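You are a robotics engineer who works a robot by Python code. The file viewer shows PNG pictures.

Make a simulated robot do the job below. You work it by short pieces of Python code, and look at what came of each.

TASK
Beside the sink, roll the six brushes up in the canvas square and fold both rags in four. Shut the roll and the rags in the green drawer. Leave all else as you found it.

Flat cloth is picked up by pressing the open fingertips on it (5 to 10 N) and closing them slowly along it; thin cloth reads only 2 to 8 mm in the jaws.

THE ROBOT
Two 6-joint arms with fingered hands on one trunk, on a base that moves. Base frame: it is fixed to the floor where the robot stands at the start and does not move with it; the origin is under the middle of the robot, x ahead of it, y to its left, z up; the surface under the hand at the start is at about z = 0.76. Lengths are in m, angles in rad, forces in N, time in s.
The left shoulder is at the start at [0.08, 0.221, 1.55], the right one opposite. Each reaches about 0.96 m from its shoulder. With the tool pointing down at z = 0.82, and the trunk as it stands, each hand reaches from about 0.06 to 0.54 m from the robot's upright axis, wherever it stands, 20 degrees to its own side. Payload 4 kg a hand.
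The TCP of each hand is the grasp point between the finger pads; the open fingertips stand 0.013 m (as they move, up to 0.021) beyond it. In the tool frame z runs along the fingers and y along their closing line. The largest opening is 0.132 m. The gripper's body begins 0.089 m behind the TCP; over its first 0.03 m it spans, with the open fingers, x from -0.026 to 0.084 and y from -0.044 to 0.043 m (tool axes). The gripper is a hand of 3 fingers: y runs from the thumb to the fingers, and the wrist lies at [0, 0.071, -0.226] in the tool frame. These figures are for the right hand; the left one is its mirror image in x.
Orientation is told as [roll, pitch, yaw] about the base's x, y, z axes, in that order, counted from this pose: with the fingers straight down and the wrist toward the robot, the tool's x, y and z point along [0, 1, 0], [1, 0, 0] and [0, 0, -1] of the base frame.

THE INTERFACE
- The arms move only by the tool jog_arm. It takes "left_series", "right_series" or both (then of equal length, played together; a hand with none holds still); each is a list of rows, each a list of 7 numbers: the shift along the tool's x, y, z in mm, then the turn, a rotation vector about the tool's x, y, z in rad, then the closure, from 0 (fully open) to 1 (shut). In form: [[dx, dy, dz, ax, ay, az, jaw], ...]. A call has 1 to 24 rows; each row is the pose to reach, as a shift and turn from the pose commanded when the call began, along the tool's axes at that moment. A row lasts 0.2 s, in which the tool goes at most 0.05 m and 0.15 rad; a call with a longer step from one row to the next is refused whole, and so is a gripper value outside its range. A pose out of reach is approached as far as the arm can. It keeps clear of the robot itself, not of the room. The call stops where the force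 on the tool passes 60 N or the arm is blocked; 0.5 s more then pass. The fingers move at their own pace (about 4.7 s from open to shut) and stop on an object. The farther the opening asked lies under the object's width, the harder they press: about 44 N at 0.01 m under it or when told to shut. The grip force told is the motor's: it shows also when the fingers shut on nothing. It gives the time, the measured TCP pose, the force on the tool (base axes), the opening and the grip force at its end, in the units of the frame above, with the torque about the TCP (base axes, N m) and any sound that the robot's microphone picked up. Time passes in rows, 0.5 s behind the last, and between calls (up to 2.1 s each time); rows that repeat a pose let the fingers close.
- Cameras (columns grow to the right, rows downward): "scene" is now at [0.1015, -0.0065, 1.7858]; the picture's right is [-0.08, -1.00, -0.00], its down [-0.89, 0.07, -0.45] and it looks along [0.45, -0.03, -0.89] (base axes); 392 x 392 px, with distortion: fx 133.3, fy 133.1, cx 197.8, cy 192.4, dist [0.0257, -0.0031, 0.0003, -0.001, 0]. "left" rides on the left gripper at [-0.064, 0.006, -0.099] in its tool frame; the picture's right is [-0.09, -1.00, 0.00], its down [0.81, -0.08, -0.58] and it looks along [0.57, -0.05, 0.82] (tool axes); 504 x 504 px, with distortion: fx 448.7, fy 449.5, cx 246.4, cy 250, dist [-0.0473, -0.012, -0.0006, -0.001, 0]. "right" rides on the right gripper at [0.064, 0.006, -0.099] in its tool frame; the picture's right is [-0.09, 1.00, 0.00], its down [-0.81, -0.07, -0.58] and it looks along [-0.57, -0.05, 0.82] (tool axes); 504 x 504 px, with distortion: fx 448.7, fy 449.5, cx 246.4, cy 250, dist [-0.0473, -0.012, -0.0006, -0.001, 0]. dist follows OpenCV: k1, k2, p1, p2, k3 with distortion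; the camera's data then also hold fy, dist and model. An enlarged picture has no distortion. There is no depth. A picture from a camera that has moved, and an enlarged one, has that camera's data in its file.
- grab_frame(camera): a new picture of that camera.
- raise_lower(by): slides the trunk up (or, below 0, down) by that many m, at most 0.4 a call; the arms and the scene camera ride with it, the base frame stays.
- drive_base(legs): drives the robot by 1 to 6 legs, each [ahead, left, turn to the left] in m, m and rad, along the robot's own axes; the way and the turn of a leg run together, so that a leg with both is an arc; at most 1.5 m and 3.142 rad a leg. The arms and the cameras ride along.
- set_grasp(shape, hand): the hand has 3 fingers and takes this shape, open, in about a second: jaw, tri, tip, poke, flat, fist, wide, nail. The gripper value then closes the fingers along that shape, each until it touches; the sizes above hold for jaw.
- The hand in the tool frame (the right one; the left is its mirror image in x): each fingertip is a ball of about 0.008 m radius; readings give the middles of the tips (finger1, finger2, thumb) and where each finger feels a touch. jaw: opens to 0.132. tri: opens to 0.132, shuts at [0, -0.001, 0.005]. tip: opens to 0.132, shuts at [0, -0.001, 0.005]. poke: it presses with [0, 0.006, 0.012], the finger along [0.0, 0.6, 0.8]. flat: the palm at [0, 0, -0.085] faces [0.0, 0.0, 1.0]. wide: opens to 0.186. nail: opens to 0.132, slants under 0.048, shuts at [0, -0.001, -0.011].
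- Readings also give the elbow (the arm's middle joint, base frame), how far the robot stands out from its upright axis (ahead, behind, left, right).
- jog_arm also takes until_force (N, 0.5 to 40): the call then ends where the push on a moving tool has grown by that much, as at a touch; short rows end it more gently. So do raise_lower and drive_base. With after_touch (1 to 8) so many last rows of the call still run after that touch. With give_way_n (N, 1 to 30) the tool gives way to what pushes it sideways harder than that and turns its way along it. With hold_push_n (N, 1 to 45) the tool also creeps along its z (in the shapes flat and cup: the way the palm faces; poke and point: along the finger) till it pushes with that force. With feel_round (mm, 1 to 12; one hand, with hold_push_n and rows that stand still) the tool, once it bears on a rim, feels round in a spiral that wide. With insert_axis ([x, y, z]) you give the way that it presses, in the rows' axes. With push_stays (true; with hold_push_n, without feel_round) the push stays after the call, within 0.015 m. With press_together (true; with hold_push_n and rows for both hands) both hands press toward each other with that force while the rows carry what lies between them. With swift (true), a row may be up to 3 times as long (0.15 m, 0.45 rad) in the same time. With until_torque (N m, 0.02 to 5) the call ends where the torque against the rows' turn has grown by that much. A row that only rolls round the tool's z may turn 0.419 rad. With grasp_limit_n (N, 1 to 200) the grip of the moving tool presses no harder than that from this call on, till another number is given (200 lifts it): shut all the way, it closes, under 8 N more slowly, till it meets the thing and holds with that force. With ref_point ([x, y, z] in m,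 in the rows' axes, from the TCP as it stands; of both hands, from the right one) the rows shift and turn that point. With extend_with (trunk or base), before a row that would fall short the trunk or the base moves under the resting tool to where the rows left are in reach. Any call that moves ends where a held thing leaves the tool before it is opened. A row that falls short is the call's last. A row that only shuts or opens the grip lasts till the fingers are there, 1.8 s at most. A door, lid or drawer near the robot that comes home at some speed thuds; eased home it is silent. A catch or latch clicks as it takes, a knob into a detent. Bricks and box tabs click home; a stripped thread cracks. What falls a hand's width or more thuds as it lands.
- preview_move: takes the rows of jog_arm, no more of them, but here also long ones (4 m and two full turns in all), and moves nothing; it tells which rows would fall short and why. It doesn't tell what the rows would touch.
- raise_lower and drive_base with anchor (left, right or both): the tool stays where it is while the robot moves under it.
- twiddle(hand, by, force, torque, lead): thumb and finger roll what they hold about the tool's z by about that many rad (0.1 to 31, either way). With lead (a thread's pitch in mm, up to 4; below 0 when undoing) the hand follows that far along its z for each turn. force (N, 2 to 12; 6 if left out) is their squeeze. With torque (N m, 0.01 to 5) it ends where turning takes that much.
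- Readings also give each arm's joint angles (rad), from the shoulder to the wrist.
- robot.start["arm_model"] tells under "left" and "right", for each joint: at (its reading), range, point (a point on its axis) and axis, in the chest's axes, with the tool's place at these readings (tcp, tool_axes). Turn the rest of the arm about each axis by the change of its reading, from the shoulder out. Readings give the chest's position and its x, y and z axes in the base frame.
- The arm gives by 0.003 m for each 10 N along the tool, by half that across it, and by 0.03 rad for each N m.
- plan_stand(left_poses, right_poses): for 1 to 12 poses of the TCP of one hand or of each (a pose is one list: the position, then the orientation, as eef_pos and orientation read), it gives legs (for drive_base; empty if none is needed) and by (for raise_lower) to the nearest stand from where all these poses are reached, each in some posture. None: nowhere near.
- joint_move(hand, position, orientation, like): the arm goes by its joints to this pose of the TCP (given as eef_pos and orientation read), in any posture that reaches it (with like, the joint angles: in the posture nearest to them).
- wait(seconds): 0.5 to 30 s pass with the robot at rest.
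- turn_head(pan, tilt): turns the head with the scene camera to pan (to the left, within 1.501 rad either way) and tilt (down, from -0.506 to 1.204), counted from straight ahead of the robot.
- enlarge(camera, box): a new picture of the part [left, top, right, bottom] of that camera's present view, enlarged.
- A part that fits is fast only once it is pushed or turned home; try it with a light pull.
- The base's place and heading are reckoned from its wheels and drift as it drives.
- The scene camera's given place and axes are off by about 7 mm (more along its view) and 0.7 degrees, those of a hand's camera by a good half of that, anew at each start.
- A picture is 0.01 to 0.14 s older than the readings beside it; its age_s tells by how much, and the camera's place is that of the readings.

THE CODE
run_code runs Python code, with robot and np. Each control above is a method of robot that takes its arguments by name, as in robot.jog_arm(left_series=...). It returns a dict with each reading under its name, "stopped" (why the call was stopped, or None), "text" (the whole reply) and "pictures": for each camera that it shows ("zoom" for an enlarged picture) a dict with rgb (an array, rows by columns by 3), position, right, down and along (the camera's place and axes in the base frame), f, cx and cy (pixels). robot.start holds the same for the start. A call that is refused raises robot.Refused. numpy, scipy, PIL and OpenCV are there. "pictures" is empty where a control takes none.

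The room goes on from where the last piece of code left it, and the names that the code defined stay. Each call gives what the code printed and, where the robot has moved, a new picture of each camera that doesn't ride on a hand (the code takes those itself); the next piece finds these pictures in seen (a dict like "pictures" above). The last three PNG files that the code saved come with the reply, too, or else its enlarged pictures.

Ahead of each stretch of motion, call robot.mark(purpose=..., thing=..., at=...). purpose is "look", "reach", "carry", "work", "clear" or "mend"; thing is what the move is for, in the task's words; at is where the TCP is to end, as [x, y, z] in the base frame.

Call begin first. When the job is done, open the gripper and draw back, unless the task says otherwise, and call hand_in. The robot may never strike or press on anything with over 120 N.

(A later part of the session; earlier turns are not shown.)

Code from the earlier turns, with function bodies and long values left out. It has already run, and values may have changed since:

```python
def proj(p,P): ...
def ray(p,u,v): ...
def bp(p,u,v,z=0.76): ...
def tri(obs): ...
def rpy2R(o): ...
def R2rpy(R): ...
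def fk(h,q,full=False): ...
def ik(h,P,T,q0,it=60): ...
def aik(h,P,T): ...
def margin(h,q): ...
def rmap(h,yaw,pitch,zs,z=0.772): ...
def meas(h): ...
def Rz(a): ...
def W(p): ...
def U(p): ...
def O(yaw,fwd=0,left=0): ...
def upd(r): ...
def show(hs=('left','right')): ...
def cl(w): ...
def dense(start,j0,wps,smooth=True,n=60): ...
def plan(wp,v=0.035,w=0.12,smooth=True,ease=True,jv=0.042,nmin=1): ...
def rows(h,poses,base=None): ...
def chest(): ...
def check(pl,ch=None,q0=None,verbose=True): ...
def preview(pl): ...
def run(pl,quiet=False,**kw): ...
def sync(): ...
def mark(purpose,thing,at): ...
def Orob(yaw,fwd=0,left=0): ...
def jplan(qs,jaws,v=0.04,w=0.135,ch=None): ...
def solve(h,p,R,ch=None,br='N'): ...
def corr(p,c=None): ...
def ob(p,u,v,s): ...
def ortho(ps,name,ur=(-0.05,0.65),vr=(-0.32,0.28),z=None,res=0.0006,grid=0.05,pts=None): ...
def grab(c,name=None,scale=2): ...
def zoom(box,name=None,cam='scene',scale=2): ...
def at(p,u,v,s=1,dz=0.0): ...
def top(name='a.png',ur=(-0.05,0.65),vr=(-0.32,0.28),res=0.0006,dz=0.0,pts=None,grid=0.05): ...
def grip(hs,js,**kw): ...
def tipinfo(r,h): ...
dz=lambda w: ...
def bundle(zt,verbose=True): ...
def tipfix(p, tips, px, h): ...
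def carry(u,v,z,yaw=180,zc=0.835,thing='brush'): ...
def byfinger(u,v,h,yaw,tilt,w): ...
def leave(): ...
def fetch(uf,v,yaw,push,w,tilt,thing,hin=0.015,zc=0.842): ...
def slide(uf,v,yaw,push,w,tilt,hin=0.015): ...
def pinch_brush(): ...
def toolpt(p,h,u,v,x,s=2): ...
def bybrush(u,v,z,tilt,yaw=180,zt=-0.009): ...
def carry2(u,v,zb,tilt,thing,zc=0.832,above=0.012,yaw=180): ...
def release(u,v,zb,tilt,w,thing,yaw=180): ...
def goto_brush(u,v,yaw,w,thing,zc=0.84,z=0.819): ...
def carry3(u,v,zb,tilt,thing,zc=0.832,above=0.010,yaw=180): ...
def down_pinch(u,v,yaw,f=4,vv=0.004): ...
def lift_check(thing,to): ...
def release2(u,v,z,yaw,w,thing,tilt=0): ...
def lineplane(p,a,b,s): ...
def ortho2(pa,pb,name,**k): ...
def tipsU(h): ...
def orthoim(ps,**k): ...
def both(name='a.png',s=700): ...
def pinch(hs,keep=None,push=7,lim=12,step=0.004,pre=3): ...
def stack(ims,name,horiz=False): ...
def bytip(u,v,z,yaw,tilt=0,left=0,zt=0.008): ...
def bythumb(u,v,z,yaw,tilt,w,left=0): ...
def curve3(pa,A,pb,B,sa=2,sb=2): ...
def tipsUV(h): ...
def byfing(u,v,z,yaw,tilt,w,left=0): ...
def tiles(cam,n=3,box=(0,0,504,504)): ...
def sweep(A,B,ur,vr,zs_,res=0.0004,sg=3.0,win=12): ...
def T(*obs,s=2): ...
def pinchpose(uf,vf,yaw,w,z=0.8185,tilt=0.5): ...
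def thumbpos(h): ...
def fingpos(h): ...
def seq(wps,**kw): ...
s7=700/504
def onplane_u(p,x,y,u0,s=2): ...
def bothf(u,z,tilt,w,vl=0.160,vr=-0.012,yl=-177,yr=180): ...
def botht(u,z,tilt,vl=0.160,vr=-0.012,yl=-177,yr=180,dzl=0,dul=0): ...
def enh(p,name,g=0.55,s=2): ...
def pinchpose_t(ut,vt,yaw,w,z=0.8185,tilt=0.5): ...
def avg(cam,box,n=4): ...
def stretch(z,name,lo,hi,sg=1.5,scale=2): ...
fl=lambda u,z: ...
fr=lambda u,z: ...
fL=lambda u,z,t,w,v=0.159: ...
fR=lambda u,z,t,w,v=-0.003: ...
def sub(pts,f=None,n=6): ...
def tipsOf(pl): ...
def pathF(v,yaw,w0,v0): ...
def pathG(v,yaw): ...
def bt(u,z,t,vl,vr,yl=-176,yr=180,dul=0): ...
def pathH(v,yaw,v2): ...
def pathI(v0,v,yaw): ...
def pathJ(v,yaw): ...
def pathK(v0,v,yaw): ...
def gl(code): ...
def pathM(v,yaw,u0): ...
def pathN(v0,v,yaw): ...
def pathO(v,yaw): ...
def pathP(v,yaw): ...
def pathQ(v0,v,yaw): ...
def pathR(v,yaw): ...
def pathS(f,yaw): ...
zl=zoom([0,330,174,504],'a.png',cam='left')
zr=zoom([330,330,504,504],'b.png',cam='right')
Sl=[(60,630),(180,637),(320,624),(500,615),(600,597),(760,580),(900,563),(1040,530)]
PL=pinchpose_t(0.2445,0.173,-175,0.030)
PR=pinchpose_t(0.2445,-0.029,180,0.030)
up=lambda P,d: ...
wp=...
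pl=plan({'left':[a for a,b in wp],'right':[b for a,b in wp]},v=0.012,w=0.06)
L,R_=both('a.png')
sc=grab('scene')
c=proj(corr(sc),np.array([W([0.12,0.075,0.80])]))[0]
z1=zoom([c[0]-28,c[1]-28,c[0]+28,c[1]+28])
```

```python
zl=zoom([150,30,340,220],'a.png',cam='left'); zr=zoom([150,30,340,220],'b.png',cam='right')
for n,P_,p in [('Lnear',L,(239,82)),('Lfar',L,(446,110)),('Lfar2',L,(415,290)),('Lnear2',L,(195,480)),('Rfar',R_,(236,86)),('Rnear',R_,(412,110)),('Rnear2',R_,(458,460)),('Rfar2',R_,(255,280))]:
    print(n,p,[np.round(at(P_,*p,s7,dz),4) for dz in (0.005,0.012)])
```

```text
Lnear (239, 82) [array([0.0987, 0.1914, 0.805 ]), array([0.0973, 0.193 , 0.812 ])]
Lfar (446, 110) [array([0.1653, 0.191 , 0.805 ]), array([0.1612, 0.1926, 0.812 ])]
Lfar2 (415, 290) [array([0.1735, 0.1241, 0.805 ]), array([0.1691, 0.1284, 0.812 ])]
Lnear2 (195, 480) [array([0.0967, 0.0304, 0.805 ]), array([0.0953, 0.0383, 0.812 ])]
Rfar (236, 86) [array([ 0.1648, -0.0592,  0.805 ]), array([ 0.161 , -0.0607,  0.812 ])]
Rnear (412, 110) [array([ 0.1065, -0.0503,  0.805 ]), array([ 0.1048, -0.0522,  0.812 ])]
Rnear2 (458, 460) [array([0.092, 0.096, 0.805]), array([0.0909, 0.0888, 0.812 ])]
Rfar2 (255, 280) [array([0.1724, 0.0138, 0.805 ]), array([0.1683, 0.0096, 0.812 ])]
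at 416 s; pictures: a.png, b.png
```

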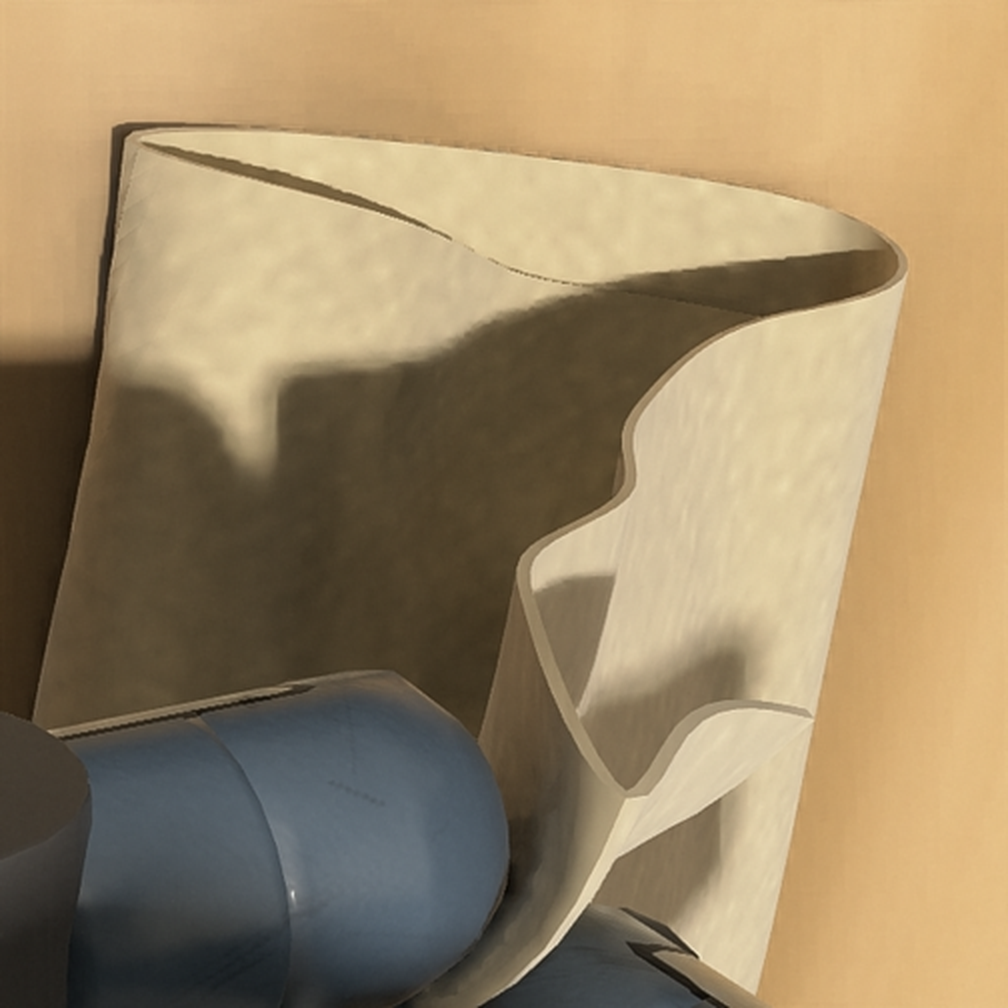

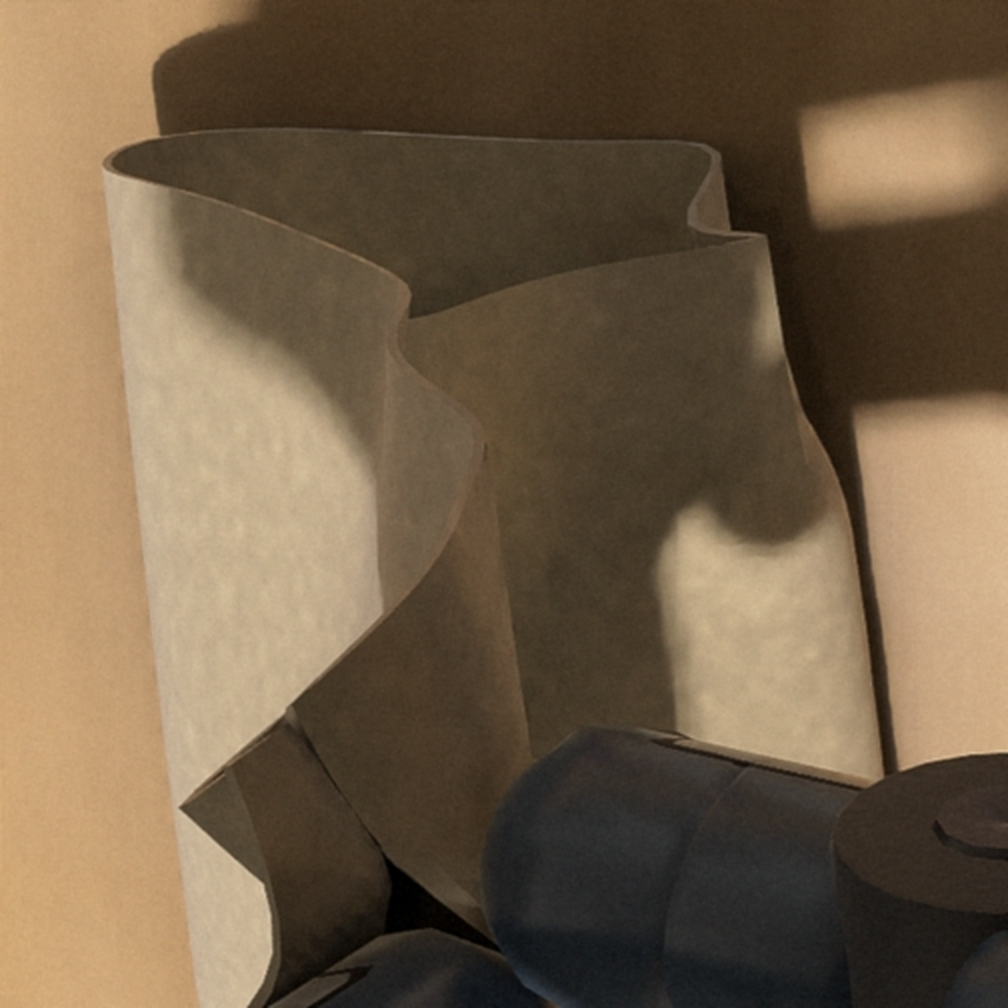

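```python
wp=[bt(0.090,0.920,18,0.172,-0.031,-174.5)]
pl=plan({'left':[a for a,b in wp],'right':[b for a,b in wp]},v=0.006); res=check(pl)
mark('work','canvas square',wp[-1][0][0]); r=run(pl)
L,R_=both('a.png')
zl=zoom([150,10,340,200],'b.png',cam='left'); zr=zoom([150,10,340,200],'c.png',cam='right')
```

```text
left 6 rows; maxerr 0.0000 bad [] maxdq 0.02 minmargin 0.02 qend [-0.28 -0.41  0.    2.54 -0.33 -1.18 -2.78] elbow zmin 0.96
right 6 rows; maxerr 0.0001 bad [] maxdq 0.01 minmargin 0.19 qend [-0.79 -0.19  0.    2.38 -0.66 -1.39 -2.51] elbow zmin 0.94
min wrist dist 0.196
left joints allow a turn about the tool's z of: [0.175, -1.222] | right joints allow a turn about the tool's z of: [0.873, -0.349]
left uvz [0.0901 0.1725 0.9183] rpy [   2.    17.9 -174.3] F [0.3, -1.3, 0.2] w 0.0045 g 11.8 q [-0.278, -0.421, 0.0, 2.552, -0.323, -1.168, -2.782]
right uvz [ 0.0909 -0.0311  0.9188] rpy [  0.2  17.7 179.9] F [-0.5, 2.3, -0.4] w 0.0038 g 11.9 q [-0.801, -0.187, 0.0, 2.379, -0.665, -1.401, -2.51]
t 418.0 stopped None chest [0.0183, -0.1378, 1.3198]
at 418 s; pictures: scene, a.png, b.png, c.png
```

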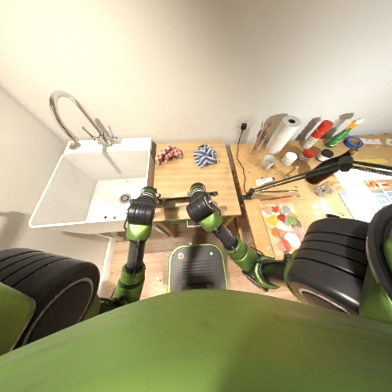

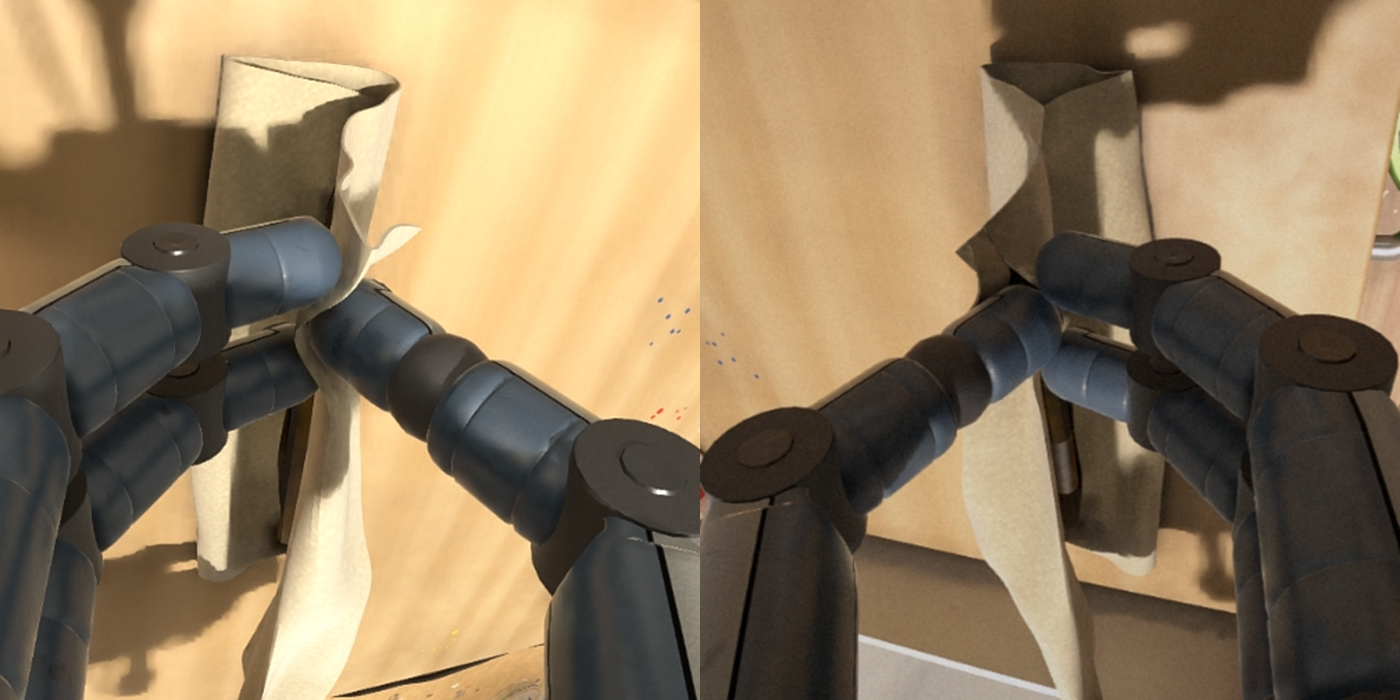

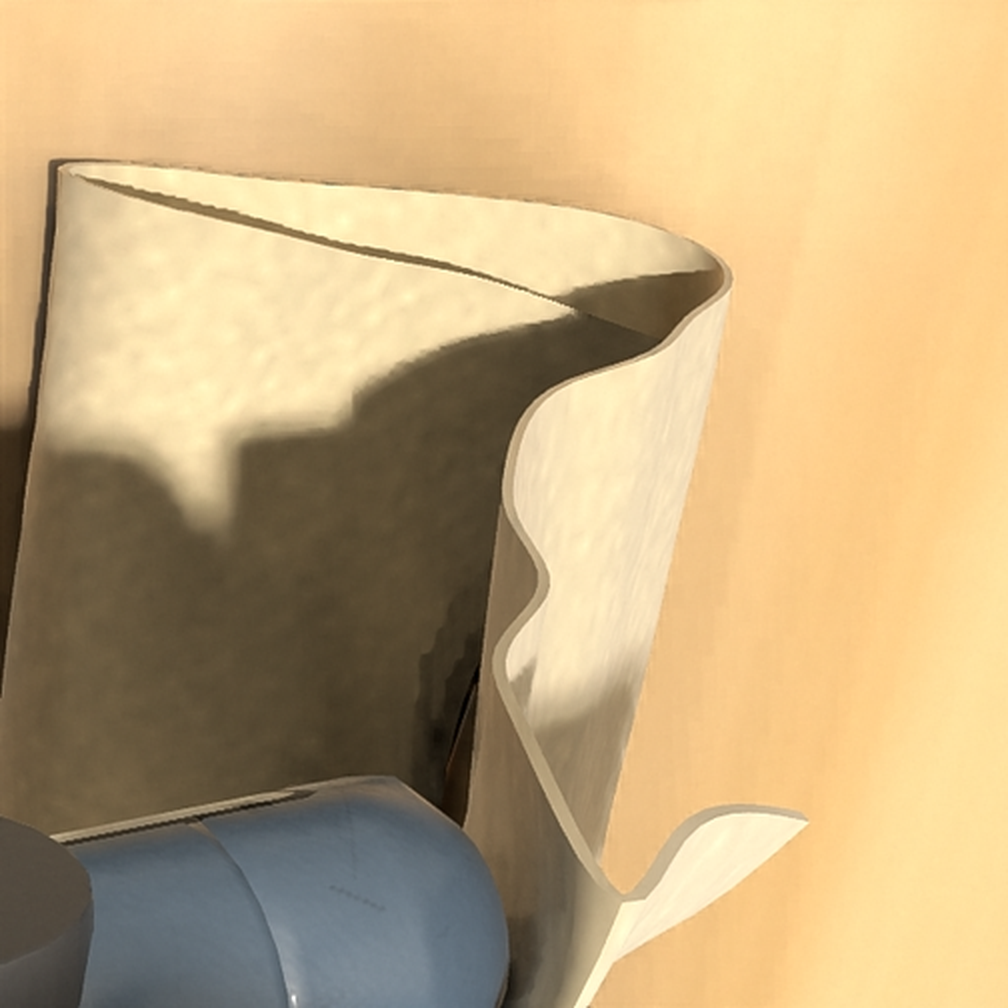

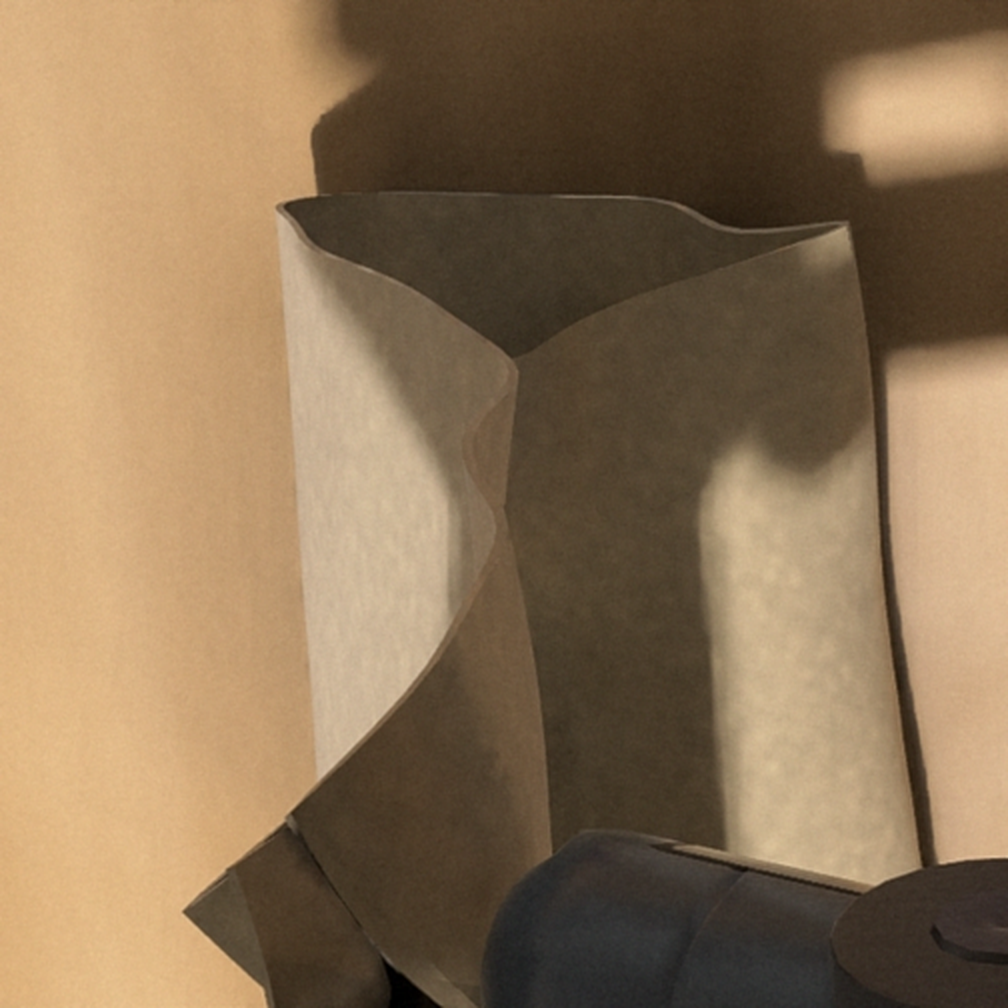

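```python
zl=zoom([120,270,290,440],'a.png',cam='left'); zr=zoom([200,260,370,430],'b.png',cam='right')
sc=grab('scene'); c=proj(corr(sc),np.array([W([0.11,0.075,0.80])]))[0]
z1=zoom([c[0]-20,c[1]-20,c[0]+20,c[1]+20],'c.png',scale=3)
for n,P_,p in [('Lnear',L,(222,62)),('Lfar',L,(400,88)),('Lfar2',L,(373,220)),('Lnear2',L,(192,480)),('Rfar',R_,(281,67)),('Rnear',R_,(433,72)),('Rnear2',R_,(464,460)),('Rfar2',R_,(291,210))]:
    print(n,p,[np.round(at(P_,*p,s7,dz),4) for dz in (0.005,0.012,0.02)])
```

```text
Lnear (222, 62) [array([0.0871, 0.1918, 0.805 ]), array([0.0859, 0.1933, 0.812 ]), array([0.0844, 0.1949, 0.82  ])]
Lfar (400, 88) [array([0.1479, 0.1912, 0.805 ]), array([0.1445, 0.1927, 0.812 ]), array([0.1407, 0.1944, 0.82  ])]
Lfar2 (373, 220) [array([0.1497, 0.1422, 0.805 ]), array([0.1462, 0.1453, 0.812 ]), array([0.1423, 0.149 , 0.82  ])]
Lnear2 (192, 480) [array([0.0893, 0.0059, 0.805 ]), array([0.0879, 0.0138, 0.812 ]), array([0.0864, 0.0228, 0.82  ])]
Rfar (281, 67) [array([ 0.148 , -0.0598,  0.805 ]), array([ 0.1448, -0.0611,  0.812 ]), array([ 0.1412, -0.0626,  0.82  ])]
Rnear (433, 72) [array([ 0.0942, -0.0562,  0.805 ]), array([ 0.0928, -0.0577,  0.812 ]), array([ 0.0912, -0.0594,  0.82  ])]
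Rnear2 (464, 460) [array([0.0825, 0.1191, 0.805 ]), array([0.0815, 0.1119, 0.812 ]), array([0.0803, 0.1037, 0.82  ])]
Rfar2 (291, 210) [array([ 0.1527, -0.006 ,  0.805 ]), array([ 0.1494, -0.0091,  0.812 ]), array([ 0.1456, -0.0126,  0.82  ])]
at 418 s; pictures: a.png, b.png, c.png
```

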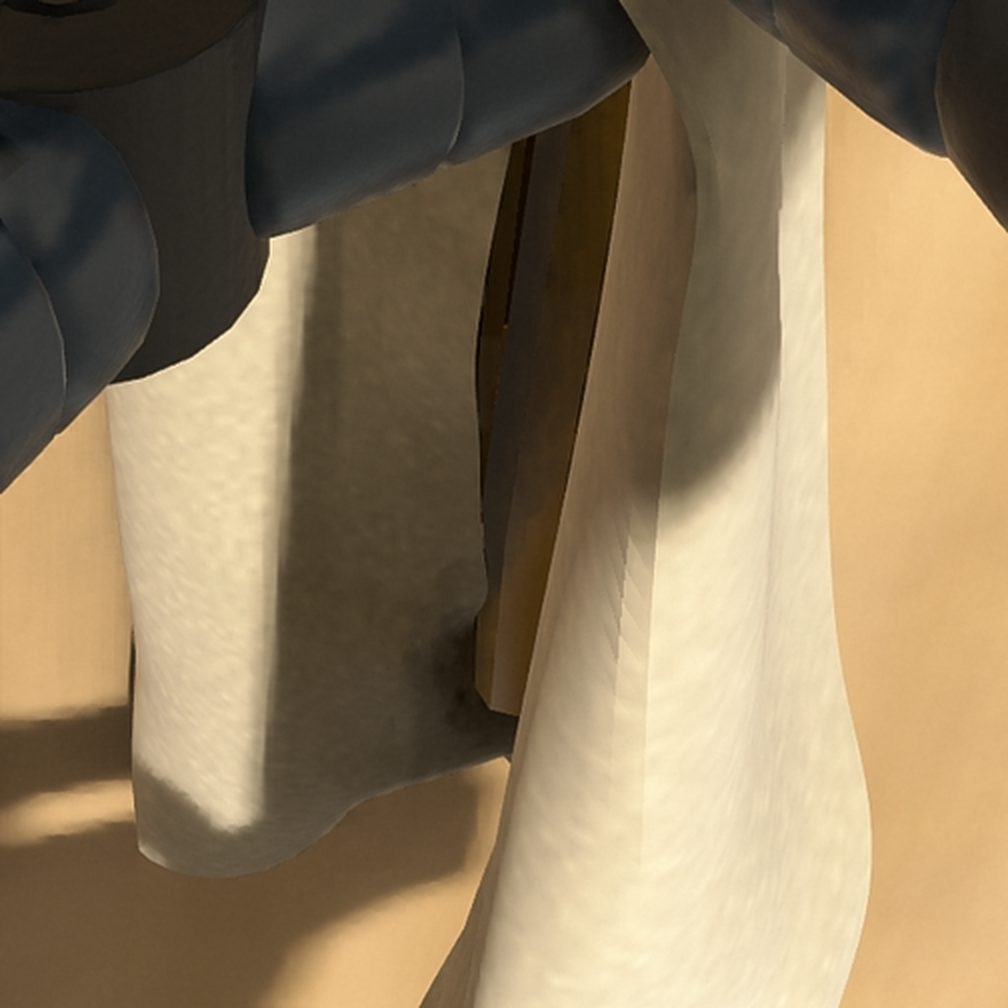

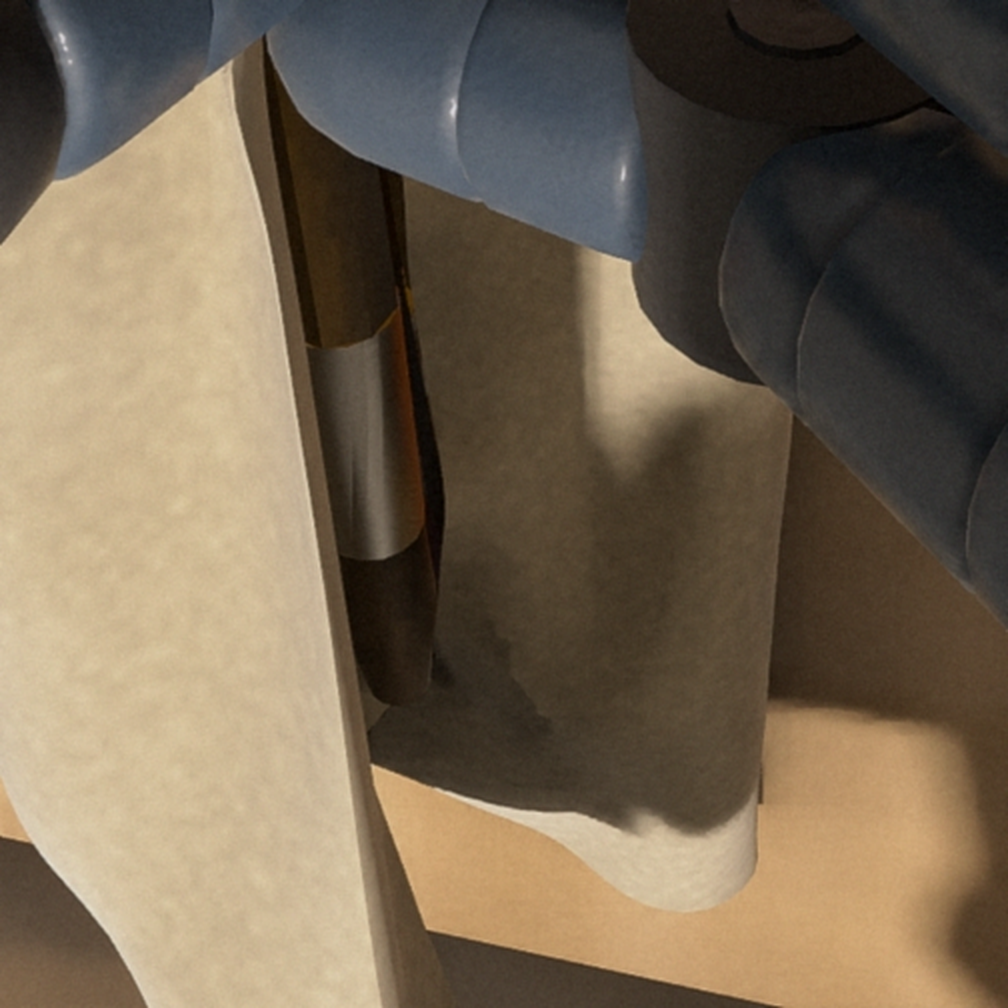

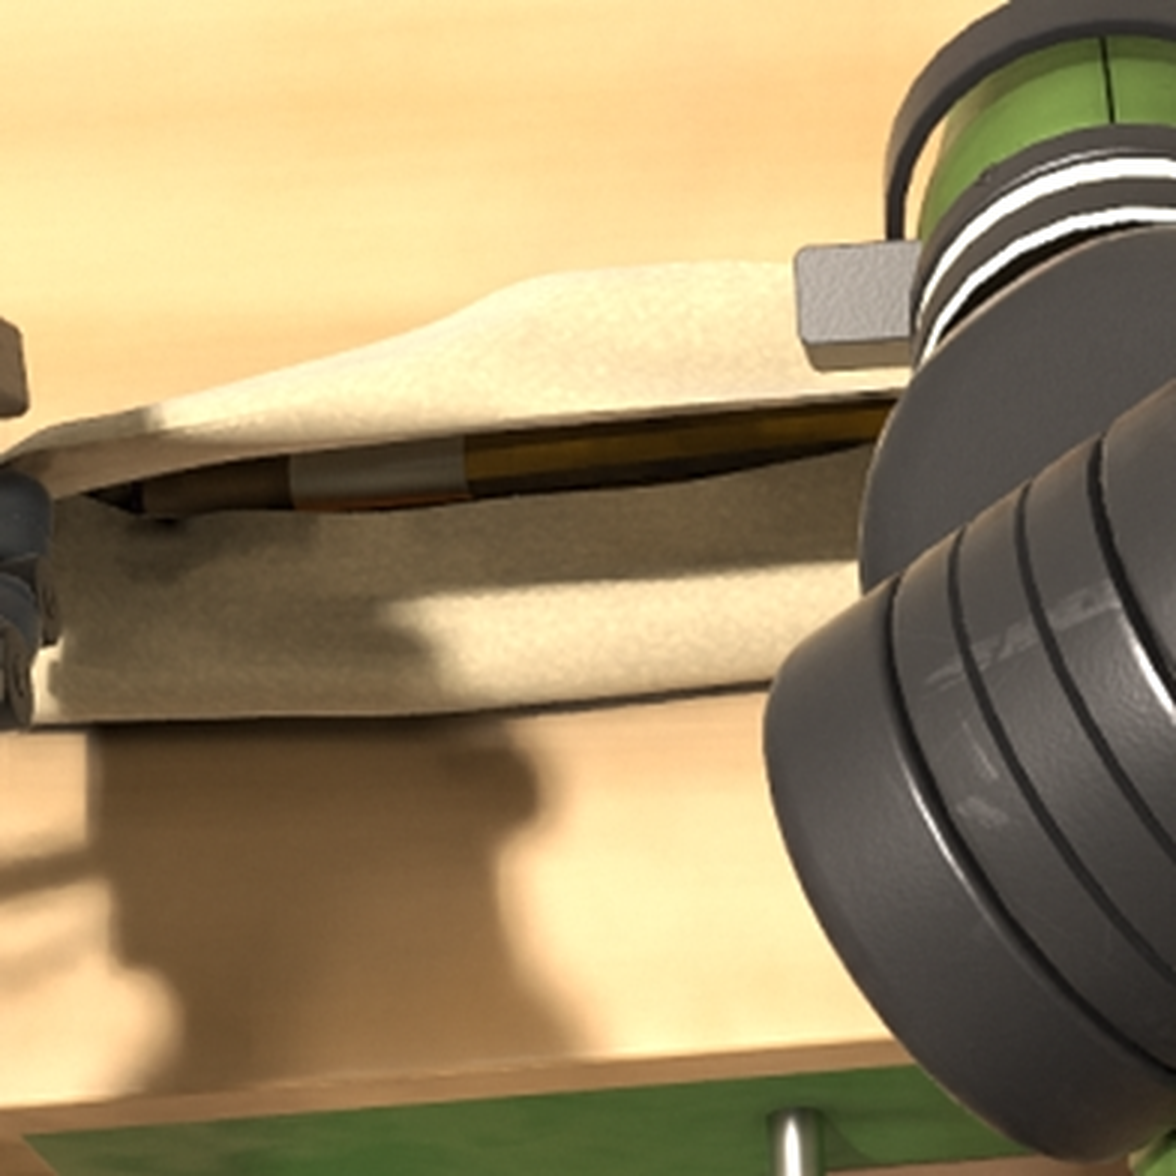

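```python
wp=[bt(0.066,0.896,22,0.172,-0.031,-174.5),bt(0.046,0.866,25,0.172,-0.031,-174.5),bt(0.041,0.845,26,0.172,-0.031,-174.5),bt(0.043,0.828,26,0.172,-0.031,-174.5)]
pl=plan({'left':[a for a,b in wp],'right':[b for a,b in wp]},v=0.011,w=0.06); res=check(pl)
if all(o[1]<0.002 for h in res for o in res[h]):
    mark('work','canvas square',wp[-1][0][0]); r=run(pl)
    L,R_=both('a.png')
    sc=grab('scene'); c=proj(corr(sc),np.array([W([0.09,0.075,0.80])]))[0]
    z1=zoom([c[0]-24,c[1]-24,c[0]+24,c[1]+24])
    ortho([z1],'b.png',ur=(-0.02,0.20),vr=(-0.08,0.24),z=0.815,res=0.0003,grid=0.02);
```

```text
left 11 rows; maxerr 0.0002 bad [] maxdq 0.08 minmargin 0.02 qend [-0.45 -0.71  0.    2.36 -0.77 -0.71 -2.23] elbow zmin 0.96
right 11 rows; maxerr 0.0001 bad [] maxdq 0.06 minmargin 0.19 qend [-1.03 -0.42  0.    2.21 -1.   -1.18 -2.02] elbow zmin 0.95
min wrist dist 0.196
left joints allow a turn about the tool's z of: [0.175, -1.745] | right joints allow a turn about the tool's z of: [1.222, -0.698]
left uvz [0.0433 0.1725 0.8267] rpy [   2.7   26.  -174. ] F [0.3, -0.9, -0.3] w 0.0045 g 12.2 q [-0.447, -0.724, 0.0, 2.36, -0.782, -0.698, -2.218]
right uvz [ 0.0429 -0.0308  0.8273] rpy [  0.3  25.7 179.9] F [-0.7, 3.0, 0.5] w 0.0038 g 12.0 q [-1.04, -0.421, 0.0, 2.213, -1.004, -1.203, -2.021]
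t 420.9 stopped None chest [0.0177, -0.1379, 1.3198]
at 421 s; pictures: scene, a.png, b.png
```

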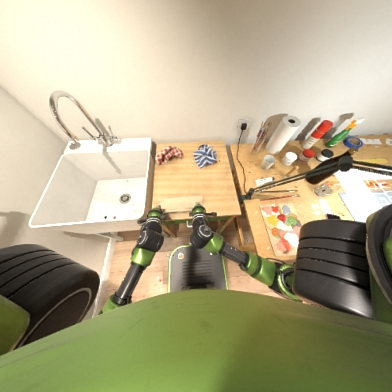

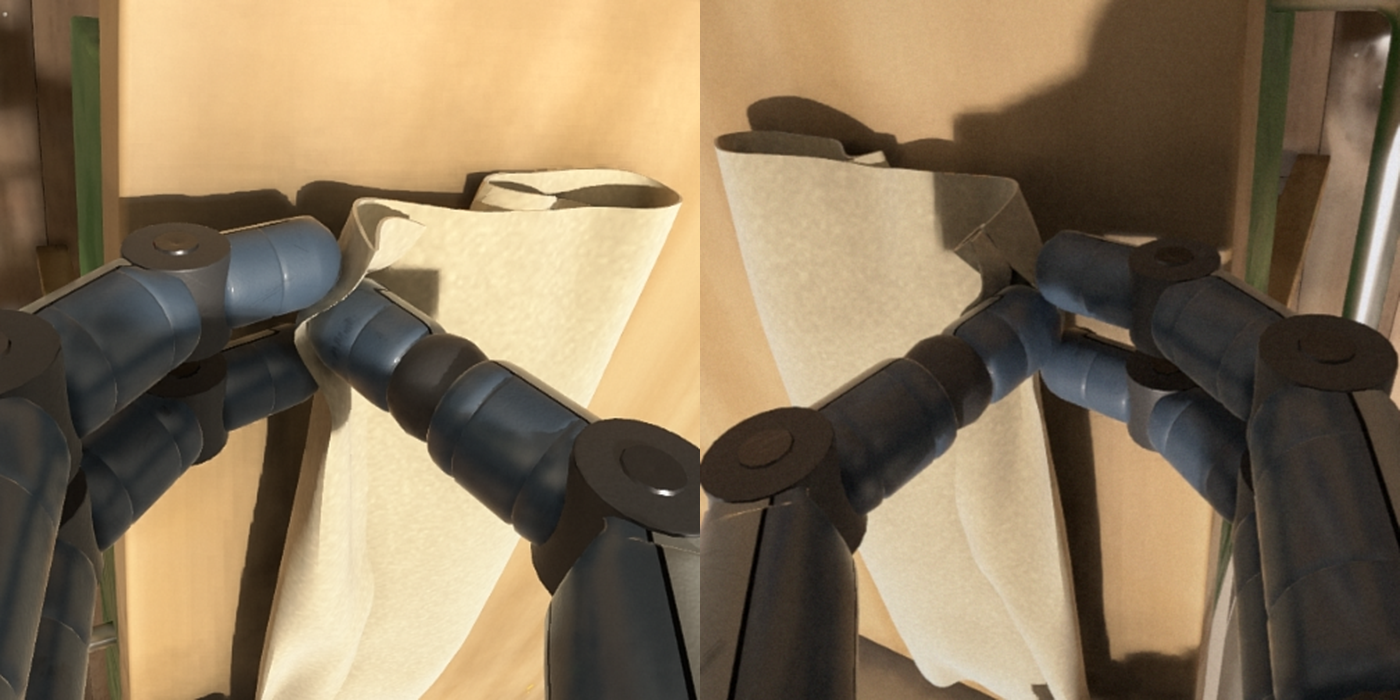

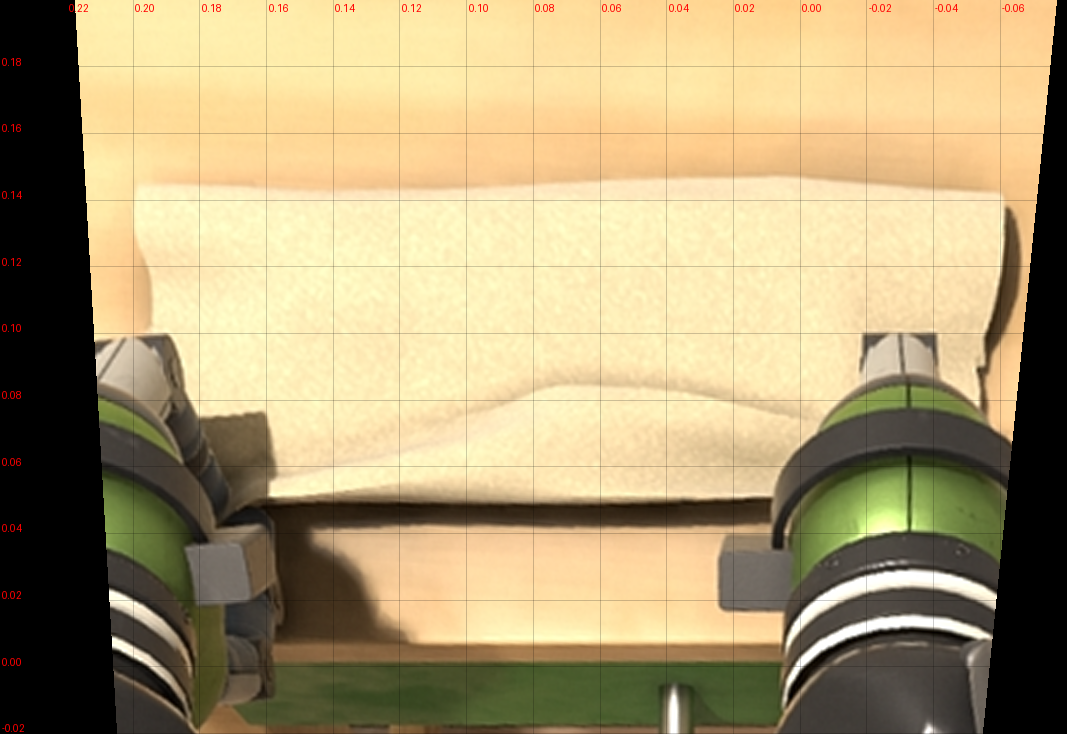

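```python
zl=zoom([320,60,504,244],'a.png',cam='left'); zr=zoom([0,40,184,224],'b.png',cam='right')
for n,P_,p in [('Lnear',L,(474,200)),('Lfar',L,(682,200)),('Rfar',R_,(16,145)),('Rnear',R_,(187,160))]:
    print(n,p,[np.round(at(P_,*p,s7,dz),4) for dz in (0.005,0.012,0.02)])
print(thumbpos('left'),thumbpos('right'))
```

```text
Lnear (474, 200) [array([0.0888, 0.1875, 0.805 ]), array([0.0823, 0.1906, 0.812 ]), array([0.0748, 0.1941, 0.82  ])]
Lfar (682, 200) [array([0.1685, 0.1882, 0.805 ]), array([0.1566, 0.1913, 0.812 ]), array([0.1431, 0.1947, 0.82  ])]
Rfar (16, 145) [array([ 0.1563, -0.0573,  0.805 ]), array([ 0.1462, -0.0599,  0.812 ]), array([ 0.1347, -0.0629,  0.82  ])]
Rnear (187, 160) [array([ 0.0937, -0.0557,  0.805 ]), array([ 0.0874, -0.0584,  0.812 ]), array([ 0.0802, -0.0615,  0.82  ])]
[0.05262646 0.17284344 0.82824473] [ 0.05266287 -0.031       0.82826249]
at 421 s; pictures: a.png, b.png
```

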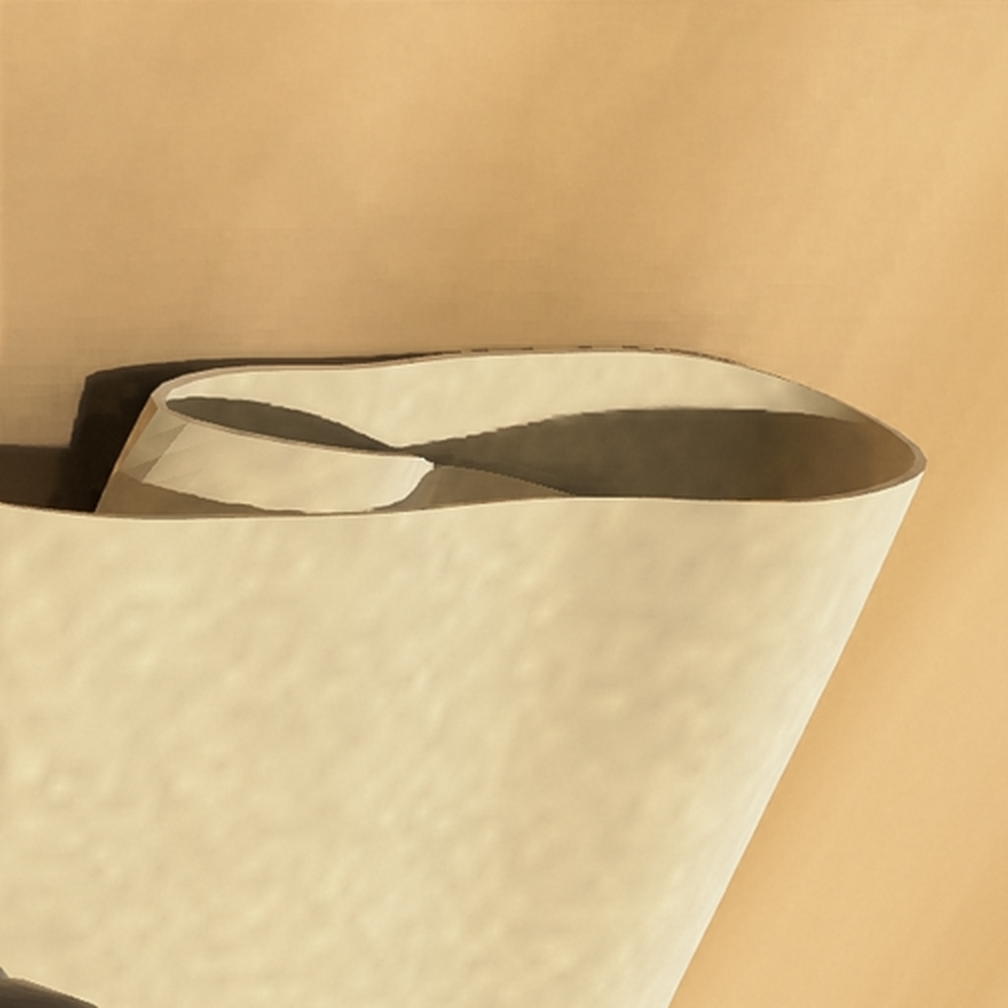

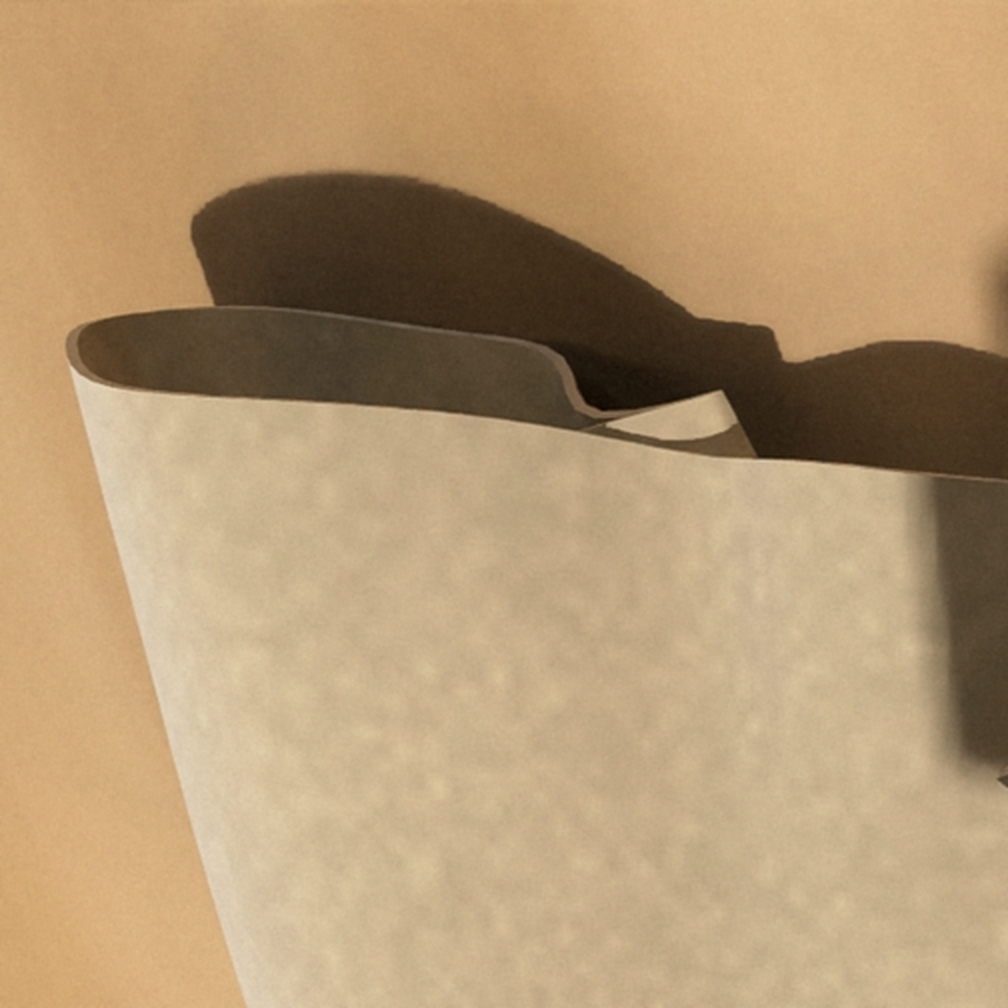

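```python
def pathT(v,yaw):
    return sub([(0.0526,v,0.8282,yaw,26,0.0),(0.056,v,0.826,yaw,17,0.022),(0.060,v,0.820,yaw,11,0.048),(0.056,v,0.8135,yaw,10,0.056),(0.035,v,0.8128,yaw,10,0.056),(0.012,v,0.8128,yaw,10,0.056),(0.004,v,0.822,yaw,12,0.056),(0.012,v,0.850,yaw,14,0.056)],f=bythumb,n=3)
wl=pathT(0.1728,-174.5); wr=pathT(-0.031,180)
pl=plan({'left':wl,'right':wr},v=0.011,w=0.07); res=check(pl); tipsOf({'right':pl['right']})
```

```text
left 19 rows; maxerr 0.0002 bad [] maxdq 0.09 minmargin 0.04 qend [-0.59 -0.79  0.    2.52 -0.63 -1.01 -2.31] elbow zmin 0.99
right 19 rows; maxerr 0.0002 bad [] maxdq 0.06 minmargin 0.20 qend [-1.14 -0.44  0.    2.36 -0.83 -1.45 -2.11] elbow zmin 0.96
min wrist dist 0.194
right [([0.0358, 0.8188], [0.053, 0.828]), ([0.0312, 0.8168], [0.054, 0.827]), ([0.0266, 0.8153], [0.055, 0.827]), ([0.0218, 0.8142], [0.056, 0.826]), ([0.0171, 0.8129], [0.056, 0.826]), ([0.0124, 0.811], [0.057, 0.824]), ([0.0076, 0.8094], [0.058, 0.823]), ([0.0029, 0.8081], [0.059, 0.822]), ([-0.0017, 0.8072], [0.06, 0.821]), ([-0.009, 0.8035], [0.058, 0.817]), ([-0.0179, 0.7998], [0.054, 0.813]), ([-0.0287, 0.7994], [0.043, 0.813]), ([-0.0395, 0.7992], [0.032, 0.813]), ([-0.0503, 0.7992], [0.021, 0.813]), ([-0.0607, 0.7998], [0.011, 0.814]), ([-0.0669, 0.8068], [0.004, 0.823]), ([-0.0634, 0.8166], [0.007, 0.834]), ([-0.0601, 0.8265], [0.01, 0.845]), ([-0.0584, 0.8314], [0.012, 0.85])]
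at 421 s; pictures: none, as the robot has not moved
```

```python
def pathT(v,yaw):
    return sub([(0.0526,v,0.8282,yaw,26,0.0),(0.056,v,0.827,yaw,16,0.022),(0.060,v,0.822,yaw,10,0.048),(0.056,v,0.8135,yaw,10,0.056),(0.035,v,0.8128,yaw,10,0.056),(0.014,v,0.8128,yaw,10,0.056),(0.007,v,0.822,yaw,13,0.056),(0.016,v,0.846,yaw,18,0.056)],f=bythumb,n=3)
wl=pathT(0.1728,-174.5); wr=pathT(-0.031,180)
pl=plan({'left':wl,'right':wr},v=0.011,w=0.07); res=check(pl)
mark('clear','canvas square',wl[-1][0]); r=run(pl)
L,R_=both('a.png')
sc=grab('scene'); c=proj(corr(sc),np.array([W([0.08,0.075,0.80])]))[0]
z1=zoom([c[0]-26,c[1]-26,c[0]+26,c[1]+26])
ortho([z1],'b.png',ur=(-0.03,0.19),vr=(-0.08,0.24),z=0.81,res=0.0003,grid=0.02);
```

```text
left 18 rows; maxerr 0.0002 bad [] maxdq 0.10 minmargin 0.08 qend [-0.64 -0.82  0.    2.48 -0.75 -0.95 -2.17] elbow zmin 0.99
right 18 rows; maxerr 0.0001 bad [] maxdq 0.06 minmargin 0.24 qend [-1.18 -0.46  0.    2.33 -0.91 -1.41 -2.03] elbow zmin 0.95
min wrist dist 0.194
left joints allow a turn about the tool's z of: [0.175, -1.396] | right joints allow a turn about the tool's z of: [0.873, -0.698]
left uvz [-0.02    0.1702  0.8373] rpy [   2.    18.2 -174.2] F [-0.3, 0.1, 0.1] w 0.0554 g 0.0 q [-0.646, -0.833, 0.0, 2.485, -0.77, -0.935, -2.149]
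right uvz [-0.0193 -0.0309  0.8371] rpy [  0.2  17.9 179.9] F [-1.0, 1.3, -0.1] w 0.0557 g 0.0 q [-1.194, -0.457, 0.0, 2.323, -0.922, -1.428, -2.028]
t 425.6 stopped None chest [0.0174, -0.1379, 1.3198]
at 426 s; pictures: scene, a.png, b.png
```

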